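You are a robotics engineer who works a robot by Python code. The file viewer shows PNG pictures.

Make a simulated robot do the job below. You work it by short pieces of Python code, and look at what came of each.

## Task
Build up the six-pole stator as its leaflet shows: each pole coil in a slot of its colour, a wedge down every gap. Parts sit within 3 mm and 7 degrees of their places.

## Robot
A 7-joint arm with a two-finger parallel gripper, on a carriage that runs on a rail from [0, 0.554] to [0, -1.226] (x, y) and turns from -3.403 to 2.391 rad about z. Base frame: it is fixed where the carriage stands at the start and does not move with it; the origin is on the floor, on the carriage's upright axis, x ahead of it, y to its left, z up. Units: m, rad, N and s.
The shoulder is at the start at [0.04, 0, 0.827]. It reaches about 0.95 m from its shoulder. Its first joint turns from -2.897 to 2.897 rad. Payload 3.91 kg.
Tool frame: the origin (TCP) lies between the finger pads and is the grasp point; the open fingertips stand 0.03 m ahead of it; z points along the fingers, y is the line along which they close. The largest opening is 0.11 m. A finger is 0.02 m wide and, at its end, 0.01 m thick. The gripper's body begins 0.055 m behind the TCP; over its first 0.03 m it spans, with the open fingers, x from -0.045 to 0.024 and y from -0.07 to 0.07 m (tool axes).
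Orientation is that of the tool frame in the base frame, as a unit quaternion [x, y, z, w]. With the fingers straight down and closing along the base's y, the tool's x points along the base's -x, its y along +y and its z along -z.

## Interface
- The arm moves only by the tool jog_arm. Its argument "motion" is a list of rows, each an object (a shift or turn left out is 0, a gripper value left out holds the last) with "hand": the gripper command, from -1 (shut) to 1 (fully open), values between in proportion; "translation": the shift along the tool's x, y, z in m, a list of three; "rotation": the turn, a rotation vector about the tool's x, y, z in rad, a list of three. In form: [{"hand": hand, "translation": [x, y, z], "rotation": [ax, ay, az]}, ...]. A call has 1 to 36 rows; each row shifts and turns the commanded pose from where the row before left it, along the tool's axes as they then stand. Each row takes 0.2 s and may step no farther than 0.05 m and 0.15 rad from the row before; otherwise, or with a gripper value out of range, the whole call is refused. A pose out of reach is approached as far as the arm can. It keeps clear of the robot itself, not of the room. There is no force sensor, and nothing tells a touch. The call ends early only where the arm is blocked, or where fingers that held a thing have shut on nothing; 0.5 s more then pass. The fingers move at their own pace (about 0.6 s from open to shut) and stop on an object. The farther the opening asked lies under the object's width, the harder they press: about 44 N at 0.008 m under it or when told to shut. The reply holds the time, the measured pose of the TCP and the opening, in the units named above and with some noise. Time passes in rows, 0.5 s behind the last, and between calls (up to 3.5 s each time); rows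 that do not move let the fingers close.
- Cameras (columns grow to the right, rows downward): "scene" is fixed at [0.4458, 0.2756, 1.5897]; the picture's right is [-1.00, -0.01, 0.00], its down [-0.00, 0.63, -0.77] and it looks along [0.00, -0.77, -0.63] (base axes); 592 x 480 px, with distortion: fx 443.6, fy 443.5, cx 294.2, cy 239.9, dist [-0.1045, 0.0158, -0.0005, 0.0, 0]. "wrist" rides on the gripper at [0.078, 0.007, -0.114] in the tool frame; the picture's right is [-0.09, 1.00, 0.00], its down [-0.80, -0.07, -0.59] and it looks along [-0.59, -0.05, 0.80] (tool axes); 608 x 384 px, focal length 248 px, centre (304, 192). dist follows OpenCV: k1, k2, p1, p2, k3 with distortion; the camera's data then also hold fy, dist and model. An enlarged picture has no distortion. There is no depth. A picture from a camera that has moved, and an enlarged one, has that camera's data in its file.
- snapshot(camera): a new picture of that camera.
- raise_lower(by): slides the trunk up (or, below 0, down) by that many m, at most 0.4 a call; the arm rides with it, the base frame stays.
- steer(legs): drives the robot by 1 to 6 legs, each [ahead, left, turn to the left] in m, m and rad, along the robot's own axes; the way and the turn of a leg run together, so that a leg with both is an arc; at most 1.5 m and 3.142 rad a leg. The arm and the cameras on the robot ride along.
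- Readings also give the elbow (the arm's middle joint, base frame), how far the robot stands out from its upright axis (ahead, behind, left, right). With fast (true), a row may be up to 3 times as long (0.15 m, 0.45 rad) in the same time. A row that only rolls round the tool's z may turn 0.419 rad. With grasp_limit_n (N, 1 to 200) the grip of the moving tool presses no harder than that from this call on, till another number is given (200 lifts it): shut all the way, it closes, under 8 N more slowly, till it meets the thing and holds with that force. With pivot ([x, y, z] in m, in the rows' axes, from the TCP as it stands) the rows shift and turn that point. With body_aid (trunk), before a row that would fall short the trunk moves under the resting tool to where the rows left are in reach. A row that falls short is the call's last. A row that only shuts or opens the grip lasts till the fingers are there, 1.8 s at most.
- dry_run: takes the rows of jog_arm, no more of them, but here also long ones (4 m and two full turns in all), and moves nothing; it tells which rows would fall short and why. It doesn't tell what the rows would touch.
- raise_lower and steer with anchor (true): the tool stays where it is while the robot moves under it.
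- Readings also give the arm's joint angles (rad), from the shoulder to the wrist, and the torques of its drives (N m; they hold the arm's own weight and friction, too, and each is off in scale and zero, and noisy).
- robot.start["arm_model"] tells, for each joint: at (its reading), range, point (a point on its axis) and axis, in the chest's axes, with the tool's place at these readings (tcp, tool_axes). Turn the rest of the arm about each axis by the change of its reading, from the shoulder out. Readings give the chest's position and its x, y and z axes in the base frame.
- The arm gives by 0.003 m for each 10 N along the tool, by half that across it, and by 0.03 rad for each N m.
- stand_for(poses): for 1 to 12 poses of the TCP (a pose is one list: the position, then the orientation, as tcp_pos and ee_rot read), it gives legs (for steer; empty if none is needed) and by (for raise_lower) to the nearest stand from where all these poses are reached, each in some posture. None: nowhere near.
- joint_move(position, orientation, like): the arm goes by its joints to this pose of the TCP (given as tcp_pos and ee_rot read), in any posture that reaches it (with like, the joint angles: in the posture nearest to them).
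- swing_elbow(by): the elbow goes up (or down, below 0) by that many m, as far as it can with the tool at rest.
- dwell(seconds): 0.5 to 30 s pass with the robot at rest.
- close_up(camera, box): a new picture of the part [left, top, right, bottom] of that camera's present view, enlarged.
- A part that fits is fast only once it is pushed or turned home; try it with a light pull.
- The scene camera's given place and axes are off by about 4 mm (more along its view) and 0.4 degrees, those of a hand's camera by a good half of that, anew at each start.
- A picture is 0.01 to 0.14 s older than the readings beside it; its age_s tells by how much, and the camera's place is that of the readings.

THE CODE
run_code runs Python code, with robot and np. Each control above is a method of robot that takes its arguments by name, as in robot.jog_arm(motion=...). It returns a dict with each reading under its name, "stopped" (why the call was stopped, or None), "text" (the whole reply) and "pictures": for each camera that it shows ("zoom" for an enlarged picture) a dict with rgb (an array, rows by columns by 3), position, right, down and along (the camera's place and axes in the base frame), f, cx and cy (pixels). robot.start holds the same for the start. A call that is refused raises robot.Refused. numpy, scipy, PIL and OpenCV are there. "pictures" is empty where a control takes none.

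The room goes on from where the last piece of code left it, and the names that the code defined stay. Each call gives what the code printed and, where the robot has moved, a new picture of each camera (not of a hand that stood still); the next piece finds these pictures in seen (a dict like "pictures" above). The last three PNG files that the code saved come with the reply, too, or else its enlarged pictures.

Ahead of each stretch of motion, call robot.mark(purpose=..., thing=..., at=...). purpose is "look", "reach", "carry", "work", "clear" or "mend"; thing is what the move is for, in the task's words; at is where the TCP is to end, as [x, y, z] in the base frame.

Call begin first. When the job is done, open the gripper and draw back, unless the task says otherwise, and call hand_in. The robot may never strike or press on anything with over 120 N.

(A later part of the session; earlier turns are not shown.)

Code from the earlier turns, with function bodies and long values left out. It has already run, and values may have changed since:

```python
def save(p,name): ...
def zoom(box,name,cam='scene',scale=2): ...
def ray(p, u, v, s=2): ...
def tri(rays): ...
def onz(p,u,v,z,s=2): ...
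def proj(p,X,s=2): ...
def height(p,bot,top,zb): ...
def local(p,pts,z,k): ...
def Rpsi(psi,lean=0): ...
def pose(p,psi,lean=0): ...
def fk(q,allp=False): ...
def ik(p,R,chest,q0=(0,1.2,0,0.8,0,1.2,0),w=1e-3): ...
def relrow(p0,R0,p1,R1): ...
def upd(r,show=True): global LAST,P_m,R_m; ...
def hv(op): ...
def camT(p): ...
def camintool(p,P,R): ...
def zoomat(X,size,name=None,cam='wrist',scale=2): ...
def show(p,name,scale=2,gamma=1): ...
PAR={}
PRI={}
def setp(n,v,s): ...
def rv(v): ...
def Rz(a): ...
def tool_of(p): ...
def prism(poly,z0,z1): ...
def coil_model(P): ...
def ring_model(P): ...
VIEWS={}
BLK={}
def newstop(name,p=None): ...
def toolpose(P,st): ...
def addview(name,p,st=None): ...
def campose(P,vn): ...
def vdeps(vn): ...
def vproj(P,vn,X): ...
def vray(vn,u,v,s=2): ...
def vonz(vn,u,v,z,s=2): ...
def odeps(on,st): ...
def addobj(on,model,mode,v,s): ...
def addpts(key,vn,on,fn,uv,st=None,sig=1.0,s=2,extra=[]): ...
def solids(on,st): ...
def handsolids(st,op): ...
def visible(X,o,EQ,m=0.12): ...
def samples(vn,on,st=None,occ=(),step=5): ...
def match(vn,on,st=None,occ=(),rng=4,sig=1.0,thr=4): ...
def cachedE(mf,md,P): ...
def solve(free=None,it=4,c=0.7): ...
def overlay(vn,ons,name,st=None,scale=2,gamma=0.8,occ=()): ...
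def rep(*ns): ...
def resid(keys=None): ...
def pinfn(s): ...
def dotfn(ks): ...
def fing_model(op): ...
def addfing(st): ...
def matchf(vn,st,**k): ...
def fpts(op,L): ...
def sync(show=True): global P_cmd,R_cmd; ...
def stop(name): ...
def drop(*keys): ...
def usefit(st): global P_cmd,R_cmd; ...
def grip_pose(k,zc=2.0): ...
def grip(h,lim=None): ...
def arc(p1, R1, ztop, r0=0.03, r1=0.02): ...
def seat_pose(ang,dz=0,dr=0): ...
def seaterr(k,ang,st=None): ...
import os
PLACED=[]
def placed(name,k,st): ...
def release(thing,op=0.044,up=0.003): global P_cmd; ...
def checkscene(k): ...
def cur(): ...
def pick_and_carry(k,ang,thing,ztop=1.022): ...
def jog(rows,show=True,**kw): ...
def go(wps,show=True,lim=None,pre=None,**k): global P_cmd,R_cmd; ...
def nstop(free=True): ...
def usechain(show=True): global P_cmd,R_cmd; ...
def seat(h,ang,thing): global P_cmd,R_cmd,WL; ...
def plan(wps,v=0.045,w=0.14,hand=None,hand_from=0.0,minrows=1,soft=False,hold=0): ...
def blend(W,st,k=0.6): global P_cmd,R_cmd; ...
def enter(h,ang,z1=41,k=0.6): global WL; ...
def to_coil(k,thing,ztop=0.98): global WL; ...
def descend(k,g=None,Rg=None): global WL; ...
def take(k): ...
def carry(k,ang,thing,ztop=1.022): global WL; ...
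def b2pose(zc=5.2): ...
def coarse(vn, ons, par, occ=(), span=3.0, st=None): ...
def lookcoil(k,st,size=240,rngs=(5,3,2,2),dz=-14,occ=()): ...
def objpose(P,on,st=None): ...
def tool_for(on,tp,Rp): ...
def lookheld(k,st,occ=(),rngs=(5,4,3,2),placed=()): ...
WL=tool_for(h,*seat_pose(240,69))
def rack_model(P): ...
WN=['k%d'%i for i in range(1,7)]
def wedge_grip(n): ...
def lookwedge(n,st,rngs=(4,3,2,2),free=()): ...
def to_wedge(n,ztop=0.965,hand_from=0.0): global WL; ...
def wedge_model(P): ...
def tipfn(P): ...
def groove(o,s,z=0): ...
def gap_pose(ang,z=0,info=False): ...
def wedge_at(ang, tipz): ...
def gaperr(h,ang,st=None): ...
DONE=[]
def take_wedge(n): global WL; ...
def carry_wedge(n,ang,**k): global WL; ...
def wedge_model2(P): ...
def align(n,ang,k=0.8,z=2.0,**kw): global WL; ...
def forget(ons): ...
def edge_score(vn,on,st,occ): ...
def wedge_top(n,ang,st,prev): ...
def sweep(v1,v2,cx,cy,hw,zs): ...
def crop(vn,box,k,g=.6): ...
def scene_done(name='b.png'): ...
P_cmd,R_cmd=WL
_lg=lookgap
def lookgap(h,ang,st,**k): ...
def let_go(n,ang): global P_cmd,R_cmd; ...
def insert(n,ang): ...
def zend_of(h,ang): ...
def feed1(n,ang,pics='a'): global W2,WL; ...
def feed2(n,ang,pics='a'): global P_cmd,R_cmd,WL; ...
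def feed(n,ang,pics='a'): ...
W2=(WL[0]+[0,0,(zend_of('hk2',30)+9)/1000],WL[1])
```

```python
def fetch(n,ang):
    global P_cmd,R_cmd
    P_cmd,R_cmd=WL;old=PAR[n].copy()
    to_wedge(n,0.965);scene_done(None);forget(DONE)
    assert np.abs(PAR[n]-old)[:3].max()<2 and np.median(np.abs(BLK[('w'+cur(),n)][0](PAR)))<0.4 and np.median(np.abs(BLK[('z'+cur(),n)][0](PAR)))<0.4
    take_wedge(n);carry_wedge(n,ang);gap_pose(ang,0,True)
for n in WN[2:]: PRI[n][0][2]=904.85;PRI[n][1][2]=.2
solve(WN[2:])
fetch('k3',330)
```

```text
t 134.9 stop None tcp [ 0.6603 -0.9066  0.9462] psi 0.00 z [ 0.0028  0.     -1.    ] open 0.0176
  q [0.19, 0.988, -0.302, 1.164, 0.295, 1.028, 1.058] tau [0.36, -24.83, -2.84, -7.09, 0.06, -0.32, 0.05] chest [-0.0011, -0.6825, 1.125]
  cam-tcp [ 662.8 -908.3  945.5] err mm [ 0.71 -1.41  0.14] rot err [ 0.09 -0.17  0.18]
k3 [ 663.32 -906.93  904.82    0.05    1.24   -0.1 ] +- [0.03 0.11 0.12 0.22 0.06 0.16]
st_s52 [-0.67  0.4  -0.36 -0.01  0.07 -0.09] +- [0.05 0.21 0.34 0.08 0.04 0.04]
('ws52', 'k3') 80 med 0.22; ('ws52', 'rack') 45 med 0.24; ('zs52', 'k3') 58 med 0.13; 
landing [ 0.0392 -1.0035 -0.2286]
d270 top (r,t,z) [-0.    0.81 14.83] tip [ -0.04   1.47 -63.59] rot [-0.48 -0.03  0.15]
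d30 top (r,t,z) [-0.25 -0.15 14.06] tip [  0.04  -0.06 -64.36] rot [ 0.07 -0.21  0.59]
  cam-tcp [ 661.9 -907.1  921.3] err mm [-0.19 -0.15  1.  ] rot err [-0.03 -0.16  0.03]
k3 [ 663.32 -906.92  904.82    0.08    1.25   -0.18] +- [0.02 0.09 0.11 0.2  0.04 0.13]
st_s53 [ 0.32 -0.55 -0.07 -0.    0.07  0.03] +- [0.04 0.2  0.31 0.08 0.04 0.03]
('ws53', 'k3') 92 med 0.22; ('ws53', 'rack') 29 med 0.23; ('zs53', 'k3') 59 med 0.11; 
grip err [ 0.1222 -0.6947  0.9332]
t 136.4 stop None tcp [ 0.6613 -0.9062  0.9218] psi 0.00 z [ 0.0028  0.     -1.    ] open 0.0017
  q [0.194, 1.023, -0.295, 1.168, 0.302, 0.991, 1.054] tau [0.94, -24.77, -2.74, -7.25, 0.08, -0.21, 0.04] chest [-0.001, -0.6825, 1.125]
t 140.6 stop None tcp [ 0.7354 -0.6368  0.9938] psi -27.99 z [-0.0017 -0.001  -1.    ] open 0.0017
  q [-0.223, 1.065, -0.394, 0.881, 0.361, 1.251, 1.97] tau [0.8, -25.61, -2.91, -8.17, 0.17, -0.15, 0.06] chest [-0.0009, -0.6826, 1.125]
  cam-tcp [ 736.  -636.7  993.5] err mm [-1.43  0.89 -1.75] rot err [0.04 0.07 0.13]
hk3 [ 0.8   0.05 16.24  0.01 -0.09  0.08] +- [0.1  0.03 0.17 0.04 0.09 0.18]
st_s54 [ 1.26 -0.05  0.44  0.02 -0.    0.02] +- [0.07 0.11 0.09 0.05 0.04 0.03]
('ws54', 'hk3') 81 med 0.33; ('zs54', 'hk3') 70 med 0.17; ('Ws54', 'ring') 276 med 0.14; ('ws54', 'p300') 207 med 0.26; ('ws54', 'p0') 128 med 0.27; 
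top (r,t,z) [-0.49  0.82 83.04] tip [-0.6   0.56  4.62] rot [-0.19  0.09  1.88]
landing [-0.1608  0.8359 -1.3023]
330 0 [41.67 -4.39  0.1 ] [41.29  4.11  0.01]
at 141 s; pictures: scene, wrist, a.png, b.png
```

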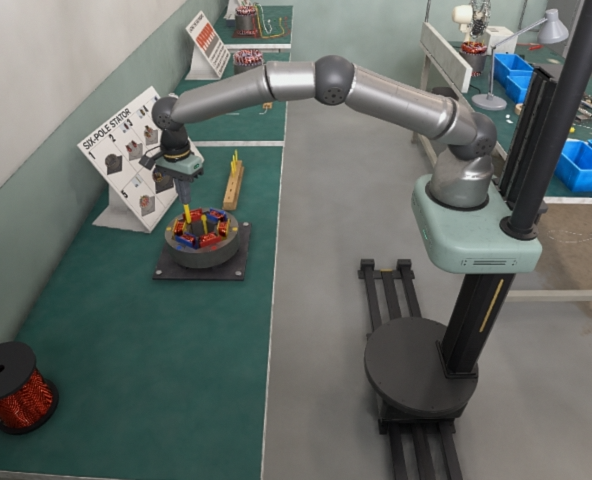

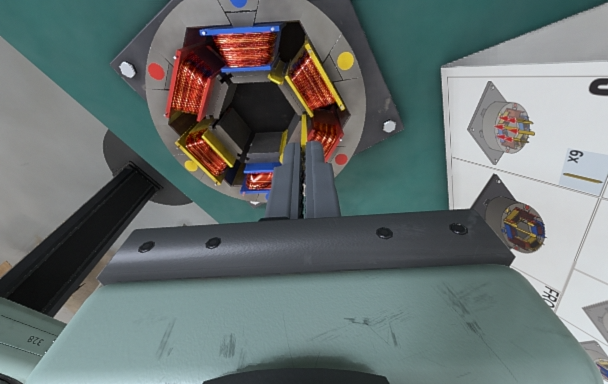

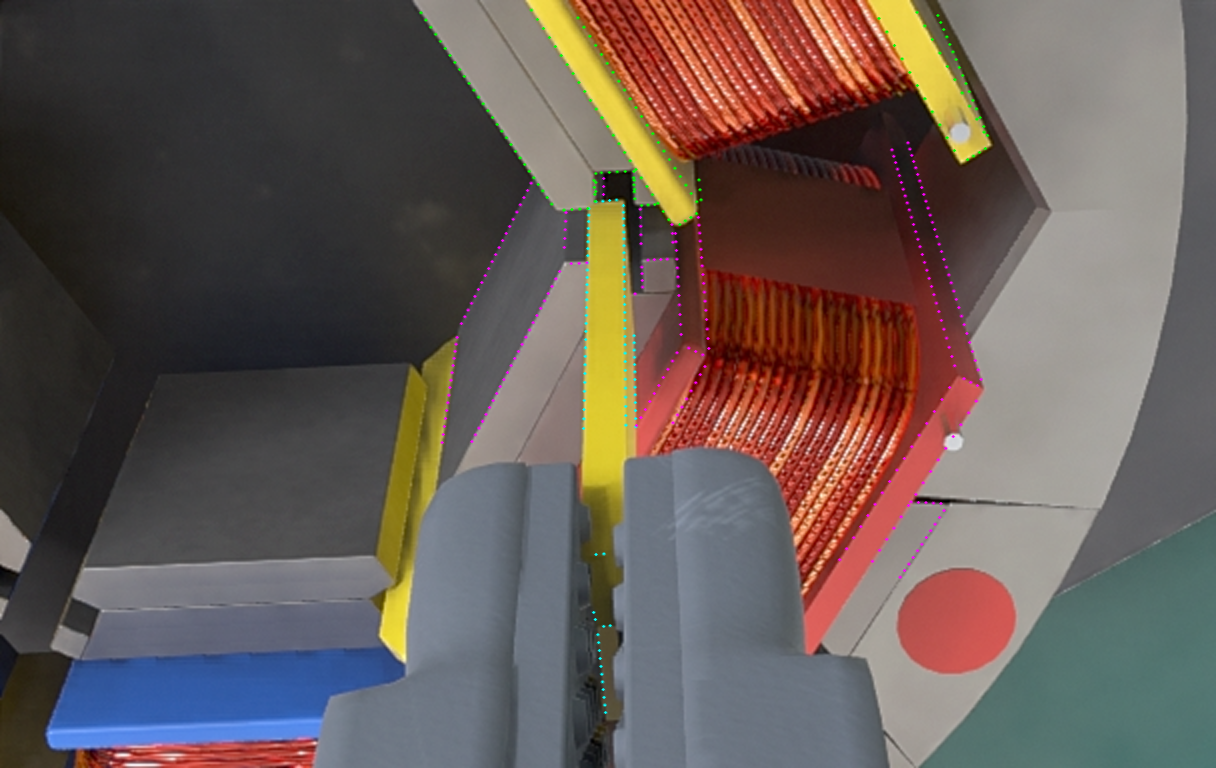

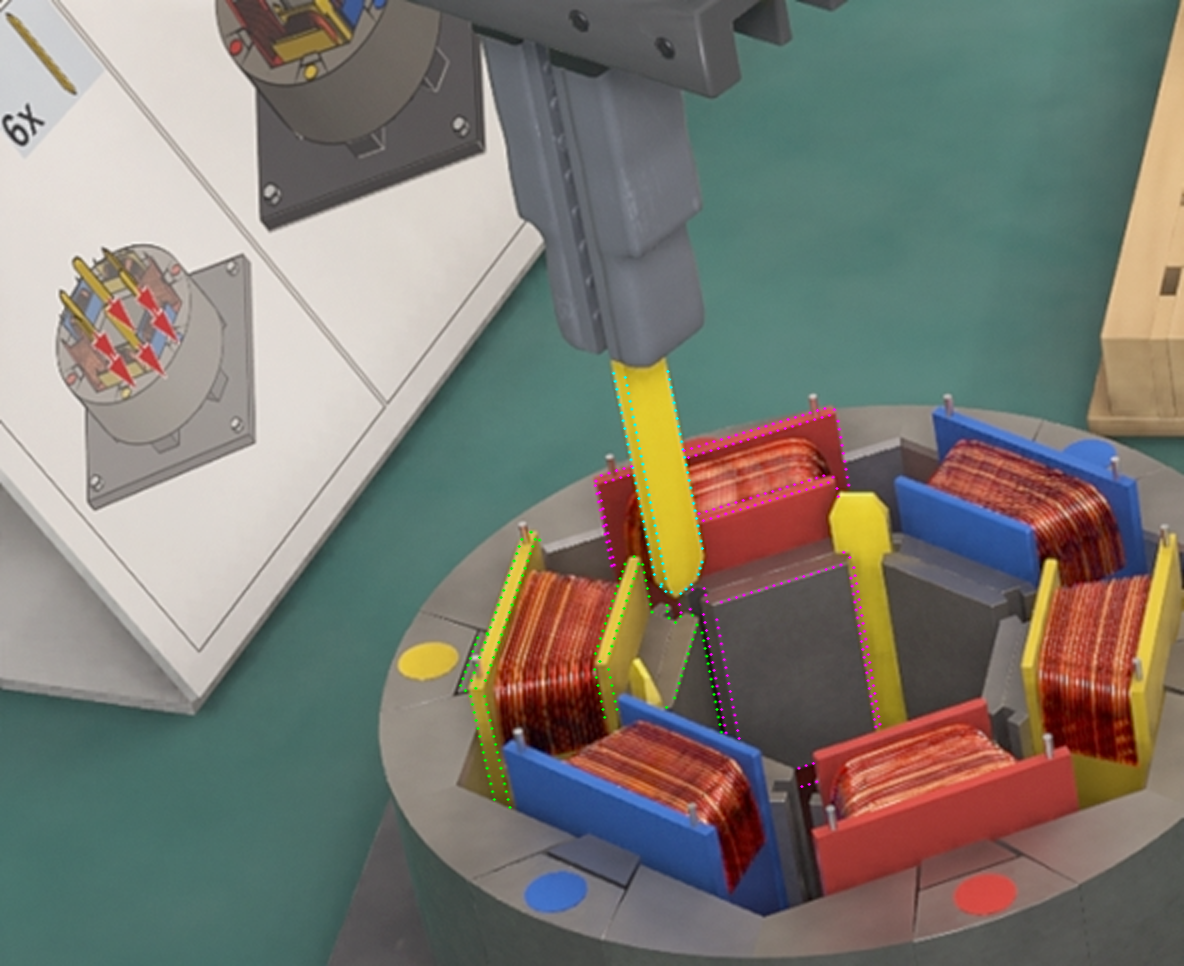

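```python
leaf=zoom([450,70,608,260],'c.png','wrist')
insert('k3',330)
```

```text
top (r,t,z) [-0.49  0.82 83.04] tip [-0.6   0.56  4.62] rot [-0.19  0.09  1.88]
  cam-tcp [ 736.1 -637.9  990.7] err mm [-1.15 -0.15 -0.65] rot err [-0.08  0.23 -0.08]
hk3 [ 0.8   0.04 16.23 -0.   -0.1   0.09] +- [0.07 0.02 0.11 0.03 0.06 0.13]
st_s55 [ 1.22  0.65  0.56  0.02 -0.02  0.  ] +- [0.06 0.1  0.08 0.05 0.04 0.03]
('ws55', 'hk3') 80 med 0.32; ('zs55', 'hk3') 69 med 0.23; ('Ws55', 'ring') 279 med 0.15; ('ws55', 'p300') 208 med 0.27; ('ws55', 'p0') 130 med 0.25; 
top (r,t,z) [-0.25  0.42 80.41] tip [-0.45  0.2   1.99] rot [-0.16  0.15  0.95]
t 142.4 stop None tcp [ 0.7366 -0.6371  0.9796] psi -28.92 z [-0.002   0.0034 -1.    ] open 0.0017
  q [-0.22, 1.079, -0.391, 0.892, 0.37, 1.227, 1.977] tau [2.65, -25.15, -4.17, -7.35, -0.41, -0.13, 0.07] chest [-0.0011, -0.6824, 1.125]
  cam-tcp [ 737.  -638.2  980.8] err mm [-0.29 -0.47  0.53] rot err [ 0.19  0.11 -0.1 ]
hk3b [ 0.77  0.03 16.23  0.02 -0.1   0.11] +- [0.15 0.03 0.31 0.04 0.17 0.19]
st_s56 [ 0.66  0.04 -0.3   0.07 -0.04 -0.  ] +- [0.07 0.09 0.08 0.05 0.04 0.03]
('ws56', 'hk3b') 73 med 0.30; ('zs56', 'hk3b') 56 med 0.25; ('Ws56', 'ring') 277 med 0.13; ('ws56', 'p300') 179 med 0.23; ('ws56', 'p0') 149 med 0.27; 
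top (r,t,z) [ 0.54 -0.07 69.66] tip [ 0.25  0.16 -8.76] rot [0.18 0.22 0.97]
t 143.7 stop None tcp [ 0.7349 -0.6365  0.9392] psi -28.92 z [ 0.0048 -0.0042 -1.    ] open 0.0017
  q [-0.225, 1.124, -0.384, 0.923, 0.375, 1.148, 1.974] tau [0.52, -25.93, -2.72, -6.66, 0.25, -0.2, 0.03] chest [-0.001, -0.6826, 1.125]
  cam-tcp [ 735.6 -637.2  938.8] err mm [-1.63  0.45 -0.98] rot err [-0.23 -0.2  -0.17]
hk3c [ 0.66  0.04 16.26  0.08 -0.18  0.31] +- [0.12 0.04 0.23 0.1  0.26 0.34]
st_s57 [1.44 0.19 0.53 0.04 0.   0.04] +- [0.05 0.05 0.07 0.04 0.04 0.03]
('ws57', 'hk3c') 18 med 0.28; ('zs57', 'hk3c') 9 med 0.17; ('Ws57', 'ring') 246 med 0.16; ('ws57', 'p300') 100 med 0.13; ('ws57', 'p0') 111 med 0.47; 
top (r,t,z) [-0.44  0.45 28.56] tip [ -0.18   0.24 -49.86] rot [-0.16 -0.19  0.74]
landing [-0.1935  0.6402 -0.4458]
top (r,t,z) [-0.44  0.45 28.56] tip [ -0.18   0.24 -49.86] rot [-0.16 -0.19  0.74]
  cam-tcp [ 735.5 -637.1  938.5] err mm [-1.69  0.57 -1.3 ] rot err [-0.22 -0.22 -0.16]
top above shoes: colour 14.5 search 14.5 fit 14.15
top (r,t,z) [-0.21 -0.01 14.27] tip [ -0.06  -0.12 -64.15] rot [-0.08 -0.11  1.79]
at 144 s; pictures: scene, wrist, c.png, a.png
```

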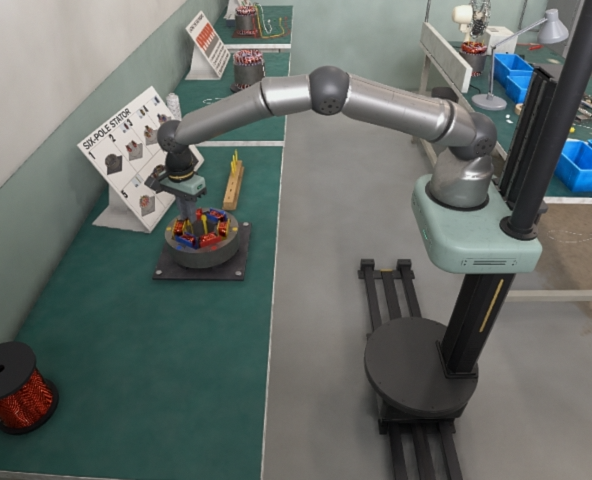

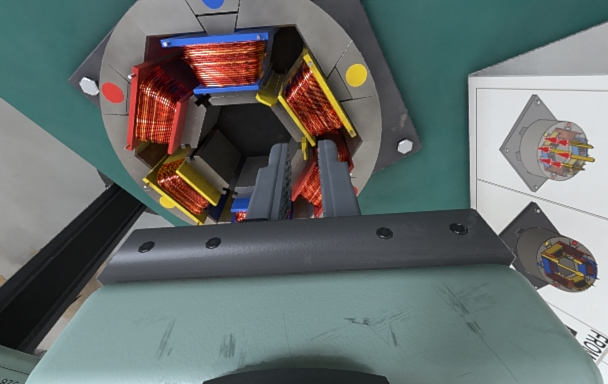

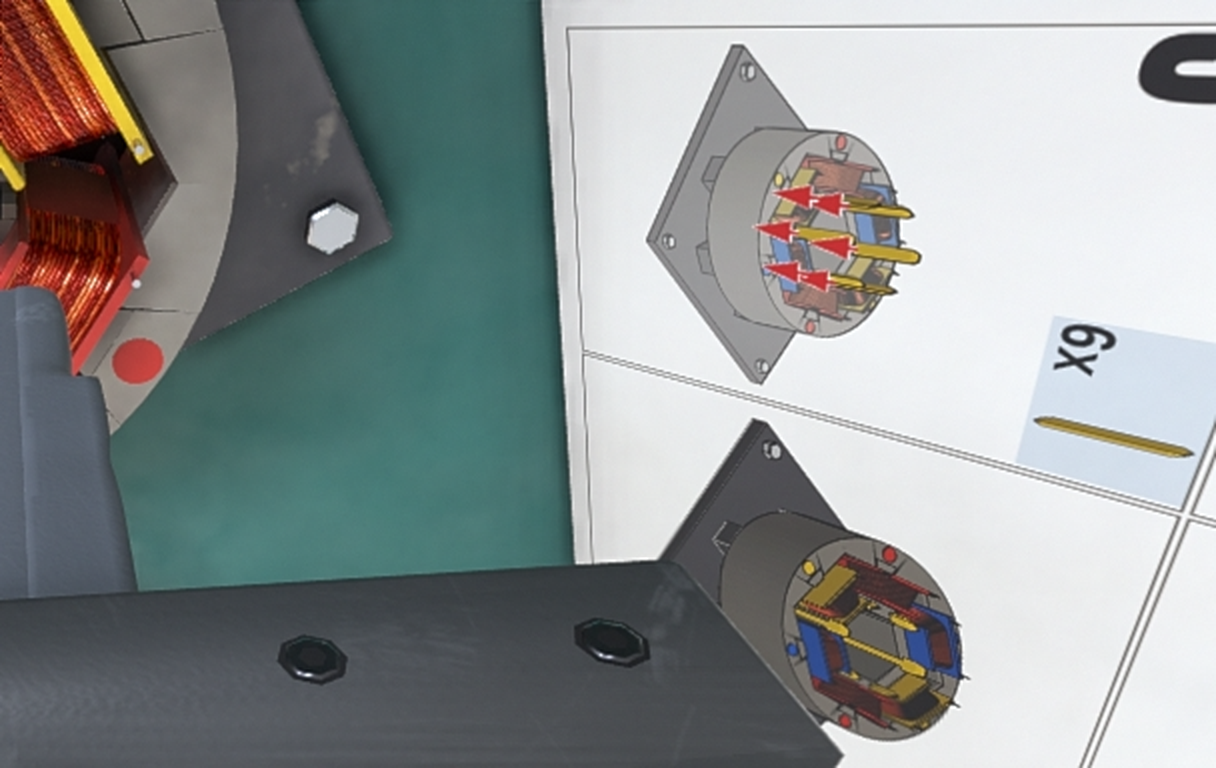

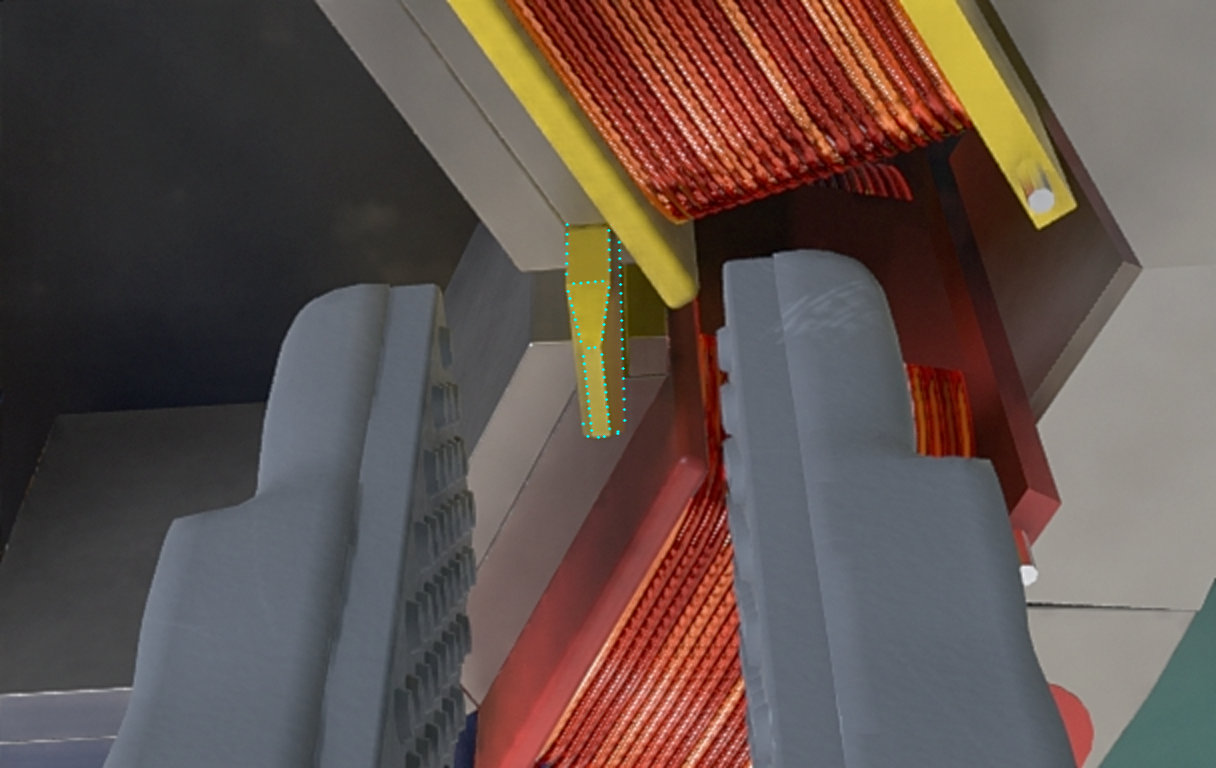

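```python
fetch('k4',90)
```

```text
t 147.2 stop None tcp [ 0.66   -0.9466  0.9464] psi -0.32 z [ 0.0028 -0.0028 -1.    ] open 0.0177
  q [0.267, 1.023, -0.283, 1.082, 0.278, 1.066, 1.028] tau [0.51, -24.69, -2.35, -7.24, 0.1, -0.29, 0.1] chest [-0.001, -0.6825, 1.125]
  cam-tcp [ 659.9 -947.8  946.6] err mm [-2.12 -0.81  1.27] rot err [-0.08 -0.27 -0.29]
k4 [ 663.29 -946.95  904.83   -0.02    1.22   -0.12] +- [0.03 0.12 0.12 0.24 0.06 0.16]
st_s59 [ 1.19 -0.44 -0.21 -0.01  0.11 -0.01] +- [0.05 0.21 0.34 0.08 0.04 0.04]
('ws59', 'k4') 79 med 0.20; ('ws59', 'rack') 45 med 0.19; ('zs59', 'k4') 58 med 0.36; 
landing [-0.93   -1.2535  1.0573]
d270 top (r,t,z) [-0.24  0.78 14.73] tip [ -0.3    1.45 -63.69] rot [-0.49 -0.04  0.24]
d30 top (r,t,z) [-0.01 -0.2  14.07] tip [  0.27  -0.1  -64.35] rot [ 0.07 -0.2   0.39]
d330 top (r,t,z) [-0.39  0.13 14.68] tip [ -0.24  -0.01 -63.74] rot [-0.1  -0.11  1.75]
  cam-tcp [ 660.6 -945.7  920.4] err mm [-1.46  1.25  0.03] rot err [ 0.01 -0.19  0.17]
k4 [ 663.3  -946.94  904.84    0.04    1.22   -0.09] +- [0.03 0.09 0.11 0.22 0.05 0.14]
st_s60 [-0.07 -0.24 -0.21 -0.01  0.09 -0.02] +- [0.04 0.21 0.31 0.08 0.04 0.04]
('ws60', 'k4') 81 med 0.16; ('ws60', 'rack') 31 med 0.31; ('zs60', 'k4') 58 med 0.34; 
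grip err [-1.5245  1.0155 -0.1771]
t 148.8 stop None tcp [ 0.6593 -0.9451  0.9189] psi 0.16 z [ 0.0042 -0.0014 -1.    ] open 0.0015
  q [0.267, 1.058, -0.276, 1.093, 0.281, 1.023, 1.019] tau [0.8, -25.14, -2.54, -7.01, 0.03, -0.15, 0.08] chest [-0.001, -0.6825, 1.125]
t 153.7 stop None tcp [ 0.7012 -0.5738  0.9935] psi 88.17 z [-0.0001 -0.004  -1.    ] open 0.0015
  q [-0.143, 0.937, 0.033, 1.08, -0.035, 1.124, 0.215] tau [0.24, -24.64, -0.45, -8.05, 0.06, -0.1, 0.11] chest [-0.0011, -0.6826, 1.125]
  cam-tcp [ 702.1 -574.4  993.6] err mm [ 1.35  0.7  -0.64] rot err [-0.23  0.13 -0.04]
hk4 [-1.03 -0.09 15.16 -0.18  0.28 -0.04] +- [0.17 0.04 0.18 0.04 0.16 0.21]
st_s61 [ 0.41  0.02 -0.11 -0.03  0.01 -0.04] +- [0.07 0.11 0.09 0.05 0.04 0.03]
('ws61', 'hk4') 70 med 0.34; ('zs61', 'hk4') 49 med 0.27; ('Ws61', 'ring') 282 med 0.15; ('ws61', 'p60') 207 med 0.24; ('ws61', 'p120') 108 med 0.38; 
top (r,t,z) [ 0.73 -1.75 83.58] tip [ 0.63 -1.23  5.16] rot [ 0.38  0.08 -1.77]
landing [ 1.7562  0.7229 -0.7534]
90 0 [40.59 -4.25  0.26] [41.26  4.37  0.06]
at 154 s; pictures: scene, wrist, a.png, b.png
```

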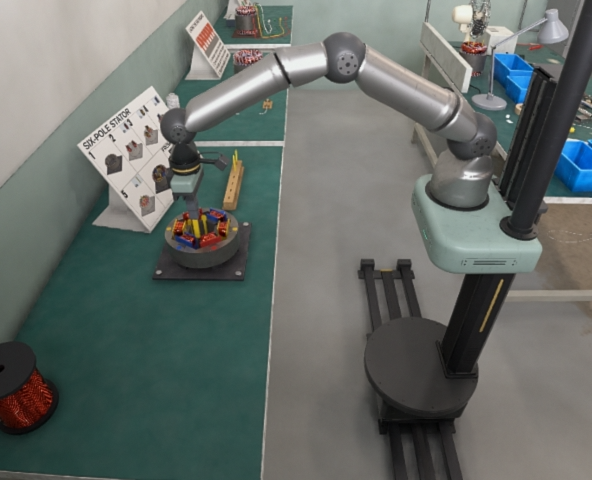

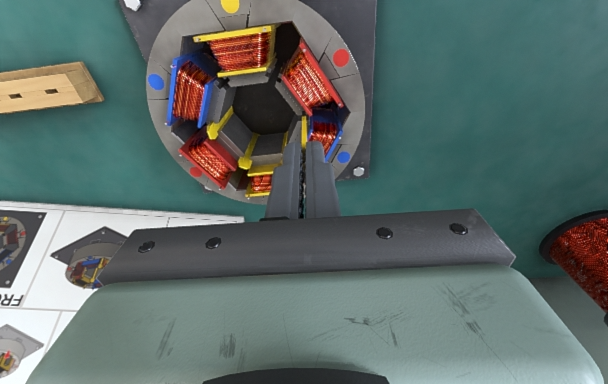

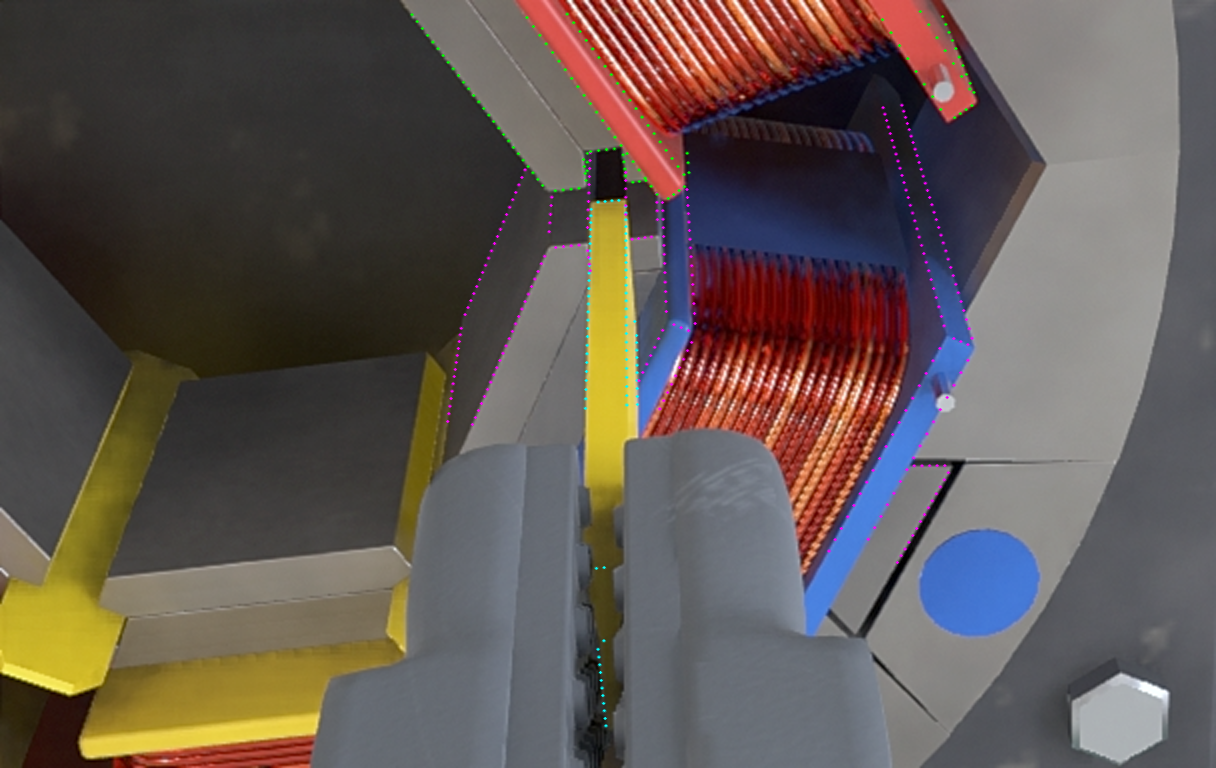

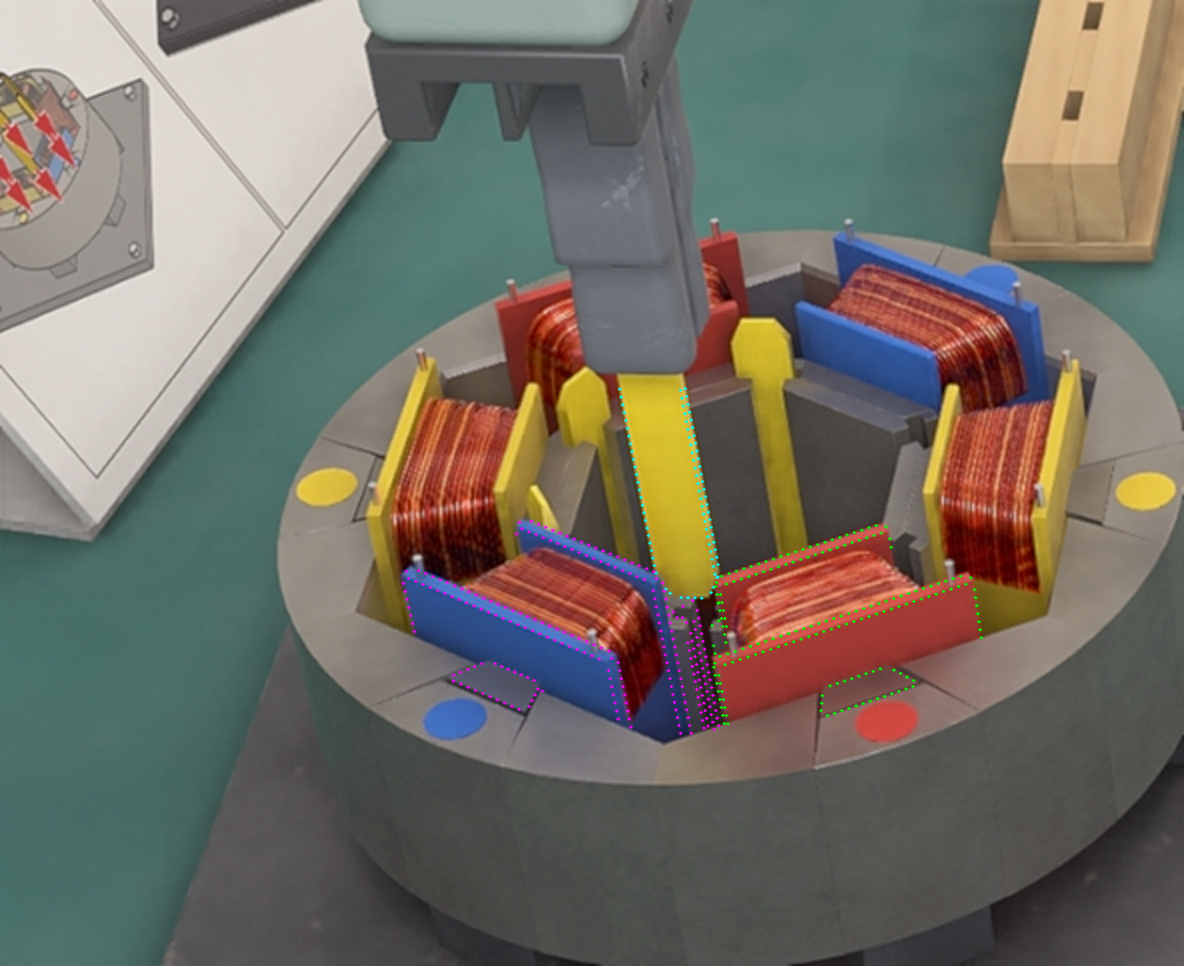

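```python
insert('k4',90)
```

```text
top (r,t,z) [ 0.73 -1.75 83.58] tip [ 0.63 -1.23  5.16] rot [ 0.38  0.08 -1.77]
  cam-tcp [ 698.9 -575.1  991.6] err mm [-1.75  0.02  1.23] rot err [-0.1  -0.25 -0.02]
hk4 [-1.06 -0.1  15.13 -0.19  0.31 -0.02] +- [0.11 0.03 0.12 0.03 0.12 0.15]
st_s62 [ 1.1  -0.05 -0.61 -0.03  0.05  0.01] +- [0.07 0.1  0.09 0.05 0.04 0.03]
('ws62', 'hk4') 70 med 0.33; ('zs62', 'hk4') 47 med 0.31; ('Ws62', 'ring') 280 med 0.15; ('ws62', 'p60') 190 med 0.22; ('ws62', 'p120') 124 med 0.33; 
top (r,t,z) [-0.04  0.55 81.08] tip [-0.21  0.32  2.66] rot [-0.17  0.12 -1.8 ]
t 156.2 stop None tcp [ 0.6984 -0.5759  0.9788] psi 88.28 z [ 0.008  -0.0001 -1.    ] open 0.0015
  q [-0.14, 0.942, 0.033, 1.114, -0.033, 1.079, 0.211] tau [1.87, -24.24, -0.8, -8.03, -0.21, -0.11, 0.08] chest [-0.001, -0.6824, 1.125]
  cam-tcp [ 699.2 -576.2  979.3] err mm [-1.37 -1.04 -0.06] rot err [ 0.11 -0.08 -0.04]
hk4b [-0.97 -0.08 15.18 -0.39  0.18 -0.25] +- [0.16 0.09 0.27 0.09 0.21 0.24]
st_s63 [ 1.34  0.63 -0.51 -0.05  0.02  0.09] +- [0.07 0.09 0.09 0.05 0.04 0.03]
('ws63', 'hk4b') 53 med 0.25; ('zs63', 'hk4b') 38 med 0.32; ('Ws63', 'ring') 277 med 0.16; ('ws63', 'p60') 168 med 0.25; ('ws63', 'p120') 148 med 0.39; 
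top (r,t,z) [-0.34  0.19 68.84] tip [ 0.01 -0.08 -9.58] rot [-0.2  -0.26 -1.57]
t 157.5 stop None tcp [ 0.6993 -0.5753  0.9375] psi 88.28 z [ 0.0019 -0.004  -1.    ] open 0.0015
  q [-0.14, 1.004, 0.031, 1.112, -0.035, 1.025, 0.211] tau [1.49, -25.17, -0.54, -8.41, -0.01, -0.79, 0.09] chest [-0.0012, -0.6825, 1.125]
  cam-tcp [ 700.6 -575.1  938.8] err mm [ 0.    0.09 -1.02] rot err [0.06 0.21 0.14]
hk4c [-1.27 -0.11 15.   -0.49  0.16 -0.12] +- [0.17 0.05 0.27 0.19 0.3  0.47]
st_s64 [ 1.19 -0.63 -0.51 -0.12  0.   -0.05] +- [0.05 0.05 0.07 0.05 0.04 0.03]
('ws64', 'hk4c') 8 med 0.56; ('Ws64', 'ring') 252 med 0.17; ('ws64', 'p60') 101 med 0.10; ('ws64', 'p120') 116 med 0.64; 
top (r,t,z) [-0.35 -0.98 28.59] tip [ -0.03  -0.91 -49.83] rot [ 0.05 -0.23 -1.66]
landing [ 1.1934 -0.541  -1.5384]
top (r,t,z) [-0.35 -0.98 28.59] tip [ -0.03  -0.91 -49.83] rot [ 0.05 -0.23 -1.66]
  cam-tcp [ 700.8 -575.4  938.7] err mm [ 0.23 -0.15 -1.08] rot err [0.08 0.24 0.14]
top above shoes: colour 14.8 search 15.0 fit 14.6
top (r,t,z) [-0.12 -0.11 14.61] tip [  0.18  -0.17 -63.81] rot [-0.04 -0.23 -1.61]
at 158 s; pictures: scene, wrist, a.png
```

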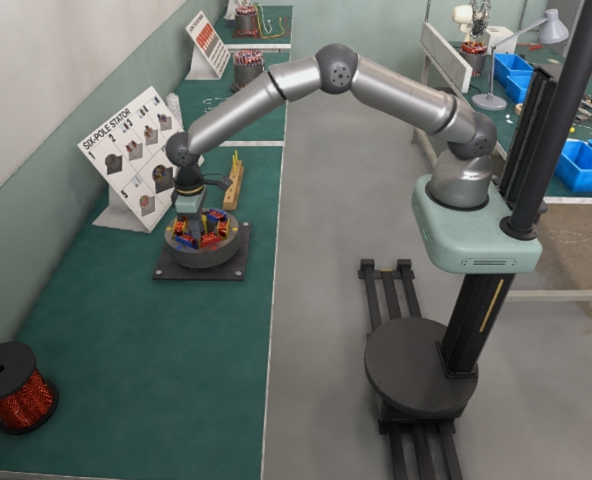

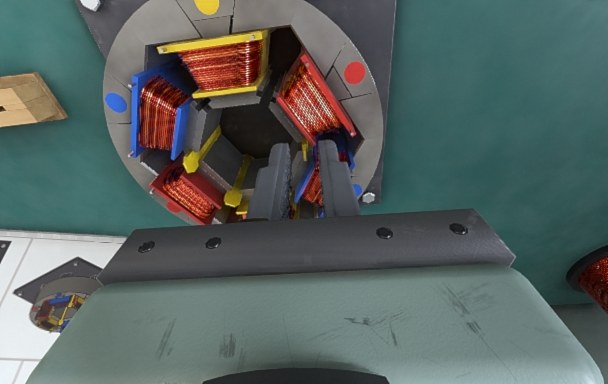

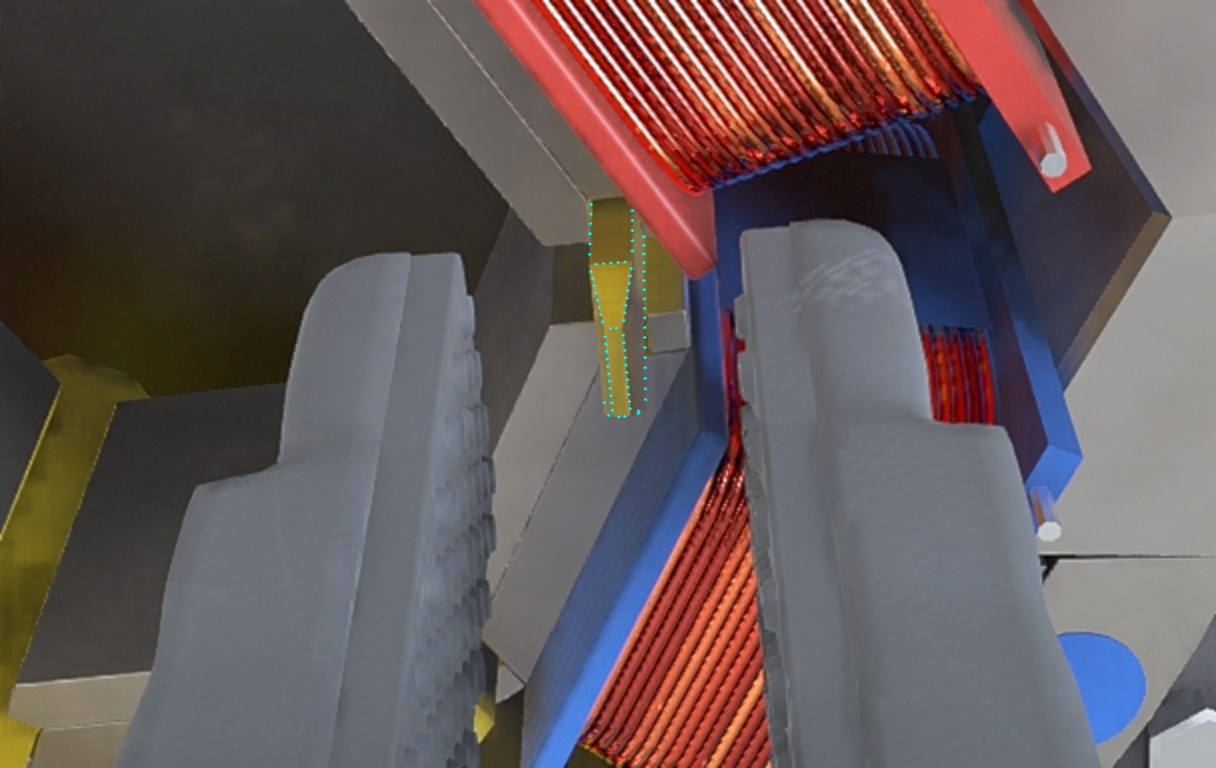

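```python
def zend_of(h,ang): return PAR['ring'][2]+14+1.7+30-PAR[h][2]-PAR['wd'][0]-gap_pose(ang)[0][2]
fetch('k5',210);os.remove('b.png')
```

```text
t 162.1 stop None tcp [ 0.6599 -0.9877  0.9443] psi 0.00 z [-0.0014  0.0042 -1.    ] open 0.0176
  q [0.335, 1.093, -0.291, 0.946, 0.29, 1.14, 0.981] tau [0.57, -26.04, -2.78, -7.12, 0.09, -0.26, 0.07] chest [-0.001, -0.6825, 1.125]
  cam-tcp [ 662.2 -989.5  944.9] err mm [ 0.15 -2.49 -0.47] rot err [ 0.33  0.08 -0.11]
k5 [ 663.25 -986.98  904.85    0.03    1.23   -0.28] +- [0.04 0.12 0.13 0.25 0.06 0.18]
st_s66 [ 0.45  0.57 -0.57 -0.    0.08 -0.04] +- [0.06 0.21 0.33 0.06 0.04 0.04]
('ws66', 'k5') 72 med 0.18; ('ws66', 'rack') 55 med 0.22; ('zs66', 'k5') 56 med 0.31; 
landing [ 0.5961 -1.9274 -1.0436]
d270 top (r,t,z) [-0.41  0.74 14.78] tip [ -0.5    1.44 -63.64] rot [-0.51 -0.06  0.32]
d30 top (r,t,z) [-0.07  0.08 14.06] tip [  0.19   0.18 -64.36] rot [ 0.07 -0.19 -0.04]
d330 top (r,t,z) [-0.39  0.14 14.66] tip [ -0.23  -0.01 -63.76] rot [-0.11 -0.12  1.56]
d90 top (r,t,z) [-0.12 -0.32 14.34] tip [  0.17  -0.65 -64.08] rot [-0.24 -0.22 -1.59]
  cam-tcp [ 662.3 -985.3  918.8] err mm [ 0.22  1.65 -1.56] rot err [-0.29  0.    0.42]
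k5 [ 663.25 -986.96  904.86    0.1     1.22   -0.32] +- [0.03 0.09 0.12 0.23 0.05 0.15]
st_s67 [ 1.37 -0.77  0.34  0.03  0.13 -0.04] +- [0.04 0.21 0.29 0.06 0.04 0.04]
('ws67', 'k5') 96 med 0.18; ('ws67', 'rack') 39 med 0.19; ('zs67', 'k5') 56 med 0.30; 
grip err [ 1.5927  0.8813 -1.2222]
t 163.8 stop None tcp [ 0.6611 -0.9851  0.9192] psi 0.49 z [-0.0042 -0.0043 -1.    ] open 0.0016
  q [0.328, 1.124, -0.29, 0.956, 0.288, 1.098, 0.979] tau [0.19, -26.2, -2.56, -8.3, 0.2, -0.51, 0.13] chest [-0.0011, -0.6825, 1.125]
t 168.3 stop None tcp [ 0.6619 -0.6353  0.9939] psi 29.49 z [ 0.0059 -0.0058 -1.    ] open 0.0016
  q [-0.188, 0.815, -0.19, 1.335, 0.157, 1.0, 1.033] tau [0.8, -22.82, -2.0, -7.39, 0.09, -0.25, 0.03] chest [-0.001, -0.6825, 1.125]
  cam-tcp [ 664.5 -636.2  993.2] err mm [-0.86 -0.02 -0.02] rot err [ 0.09 -0.16 -0.02]
hk5 [-0.83  0.02 14.32 -0.04  0.22 -0.16] +- [0.17 0.03 0.28 0.04 0.1  0.18]
st_s68 [ 0.25  0.08  0.14 -0.02  0.06  0.01] +- [0.06 0.1  0.08 0.05 0.04 0.03]
('ws68', 'hk5') 71 med 0.29; ('zs68', 'hk5') 68 med 0.18; ('Ws68', 'ring') 274 med 0.16; ('ws68', 'p180') 137 med 0.28; ('ws68', 'p240') 219 med 0.25; 
top (r,t,z) [ 0.44 -0.29 84.37] tip [ 0.2  -0.12  5.95] rot [-0.12 -0.17 -0.32]
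landing [-0.6185  0.0615  0.118 ]
210 0 [41.47 -4.49  0.06] [41.69  4.46 -0.01]
at 168 s; pictures: scene, wrist, a.png
```

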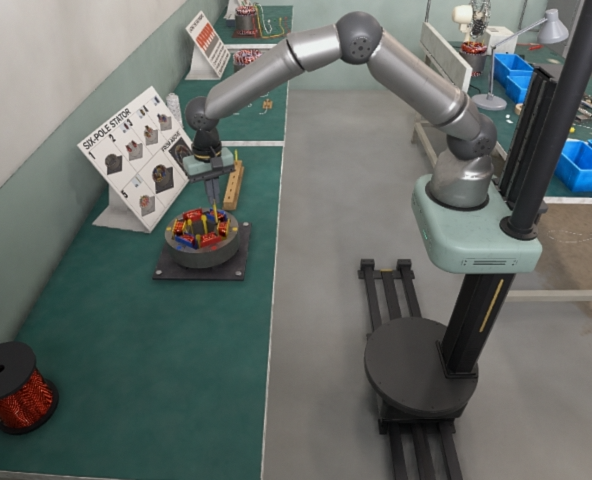

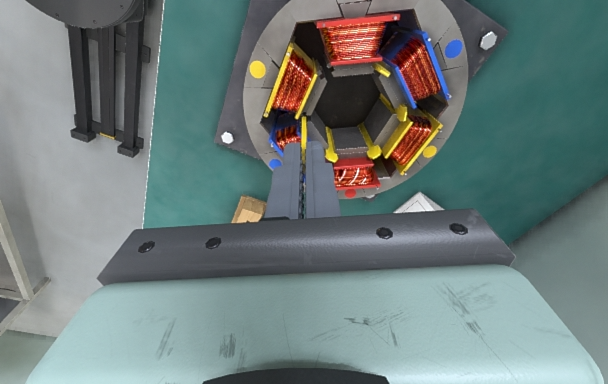

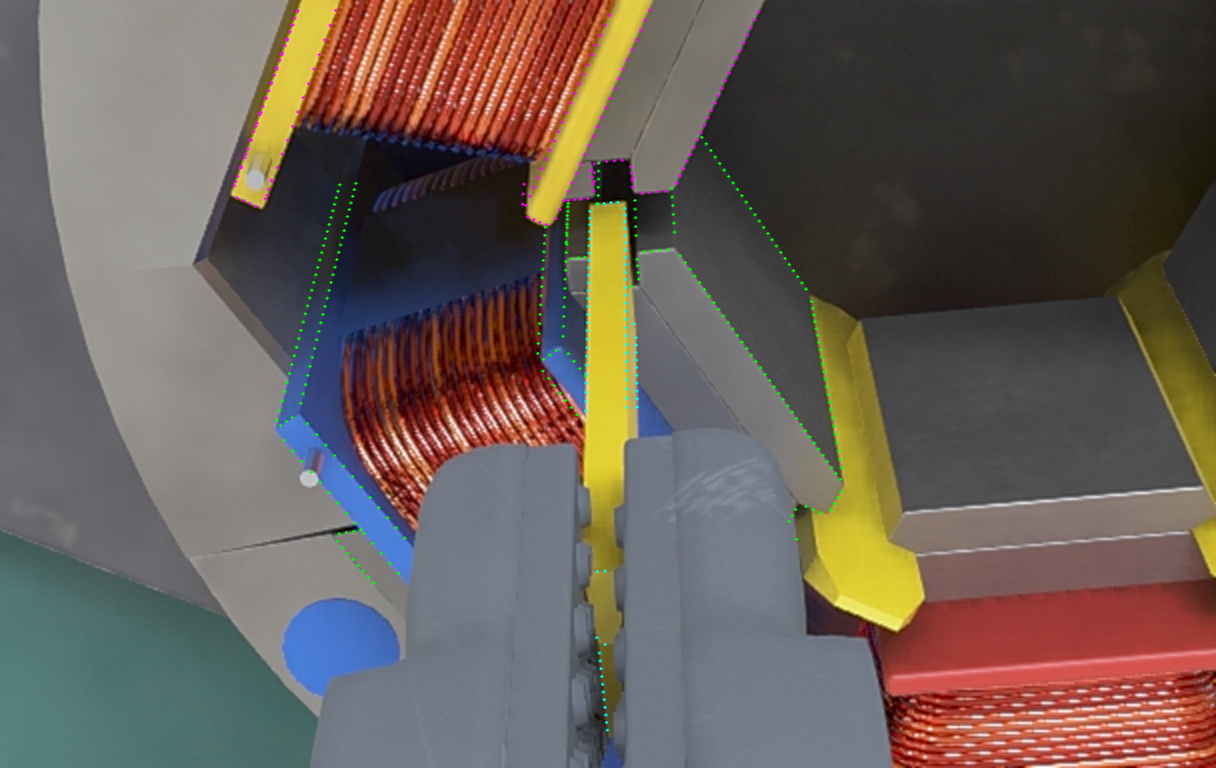

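```python
feed('k5',210);assert gaperr('hk5c',210,cur())[2]<-44
let_go('k5',210)
```

```text
t 169.6 stop None tcp [ 0.6636 -0.6356  0.9774] psi 29.49 z [ 0.0069 -0.004  -1.    ] open 0.0016
  q [-0.185, 0.836, -0.187, 1.34, 0.161, 0.976, 1.03] tau [0.68, -23.03, -2.09, -7.06, 0.07, -0.32, 0.05] chest [-0.001, -0.6825, 1.125]
  cam-tcp [ 664.7 -635.8  978.7] err mm [-0.69  0.41  0.33] rot err [-0.13 -0.21  0.26]
hk5b [-0.82  0.03 14.33  0.02  0.21 -0.22] +- [0.22 0.04 0.42 0.05 0.29 0.19]
st_s69 [ 0.76 -0.21 -0.67  0.06  0.02 -0.04] +- [0.06 0.08 0.08 0.05 0.04 0.03]
('ws69', 'hk5b') 64 med 0.31; ('zs69', 'hk5b') 54 med 0.16; ('Ws69', 'ring') 268 med 0.17; ('ws69', 'p180') 168 med 0.30; ('ws69', 'p240') 180 med 0.18; 
top (r,t,z) [-0.22 -0.13 69.16] tip [-0.32  0.1  -9.26] rot [-0.17 -0.08 -0.27]
t 171.1 stop None tcp [ 0.6643 -0.6364  0.9396] psi 29.49 z [ 0.0042 -0.0047 -1.    ] open 0.0016
  q [-0.183, 0.894, -0.18, 1.349, 0.169, 0.911, 1.026] tau [0.59, -24.22, -1.56, -7.06, 0.17, -0.32, 0.01] chest [-0.001, -0.6826, 1.125]
  cam-tcp [ 665.  -635.7  938.9] err mm [-0.35  0.43 -1.4 ] rot err [-0.12 -0.11  0.15]
hk5c [-0.79  0.03 14.32 -0.07  0.21 -0.21] +- [0.15 0.03 0.26 0.15 0.29 0.42]
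st_s70 [ 0.55 -0.    0.55 -0.02  0.05  0.03] +- [0.05 0.05 0.07 0.05 0.04 0.03]
('ws70', 'hk5c') 14 med 0.32; ('zs70', 'hk5c') 6 med 0.61; ('Ws70', 'ring') 218 med 0.19; ('ws70', 'p180') 118 med 0.42; ('ws70', 'p240') 86 med 0.08; 
top (r,t,z) [-0.39 -0.1  30.62] tip [ -0.41   0.13 -47.8 ] rot [-0.17 -0.01 -0.33]
landing [ 0.203   0.4301 -0.8452]
top (r,t,z) [-0.39 -0.1  30.62] tip [ -0.41   0.13 -47.8 ] rot [-0.17 -0.01 -0.33]
  cam-tcp [ 665.1 -635.6  939.2] err mm [-0.3   0.54 -1.09] rot err [-0.11 -0.14  0.15]
top above shoes: colour 14.9 search 15.0 fit 14.58
top (r,t,z) [-0.39  0.09 14.7 ] tip [  0.22   0.05 -63.72] rot [ 0.03  0.45 -1.08]
at 172 s; pictures: scene, wrist, a.png
```

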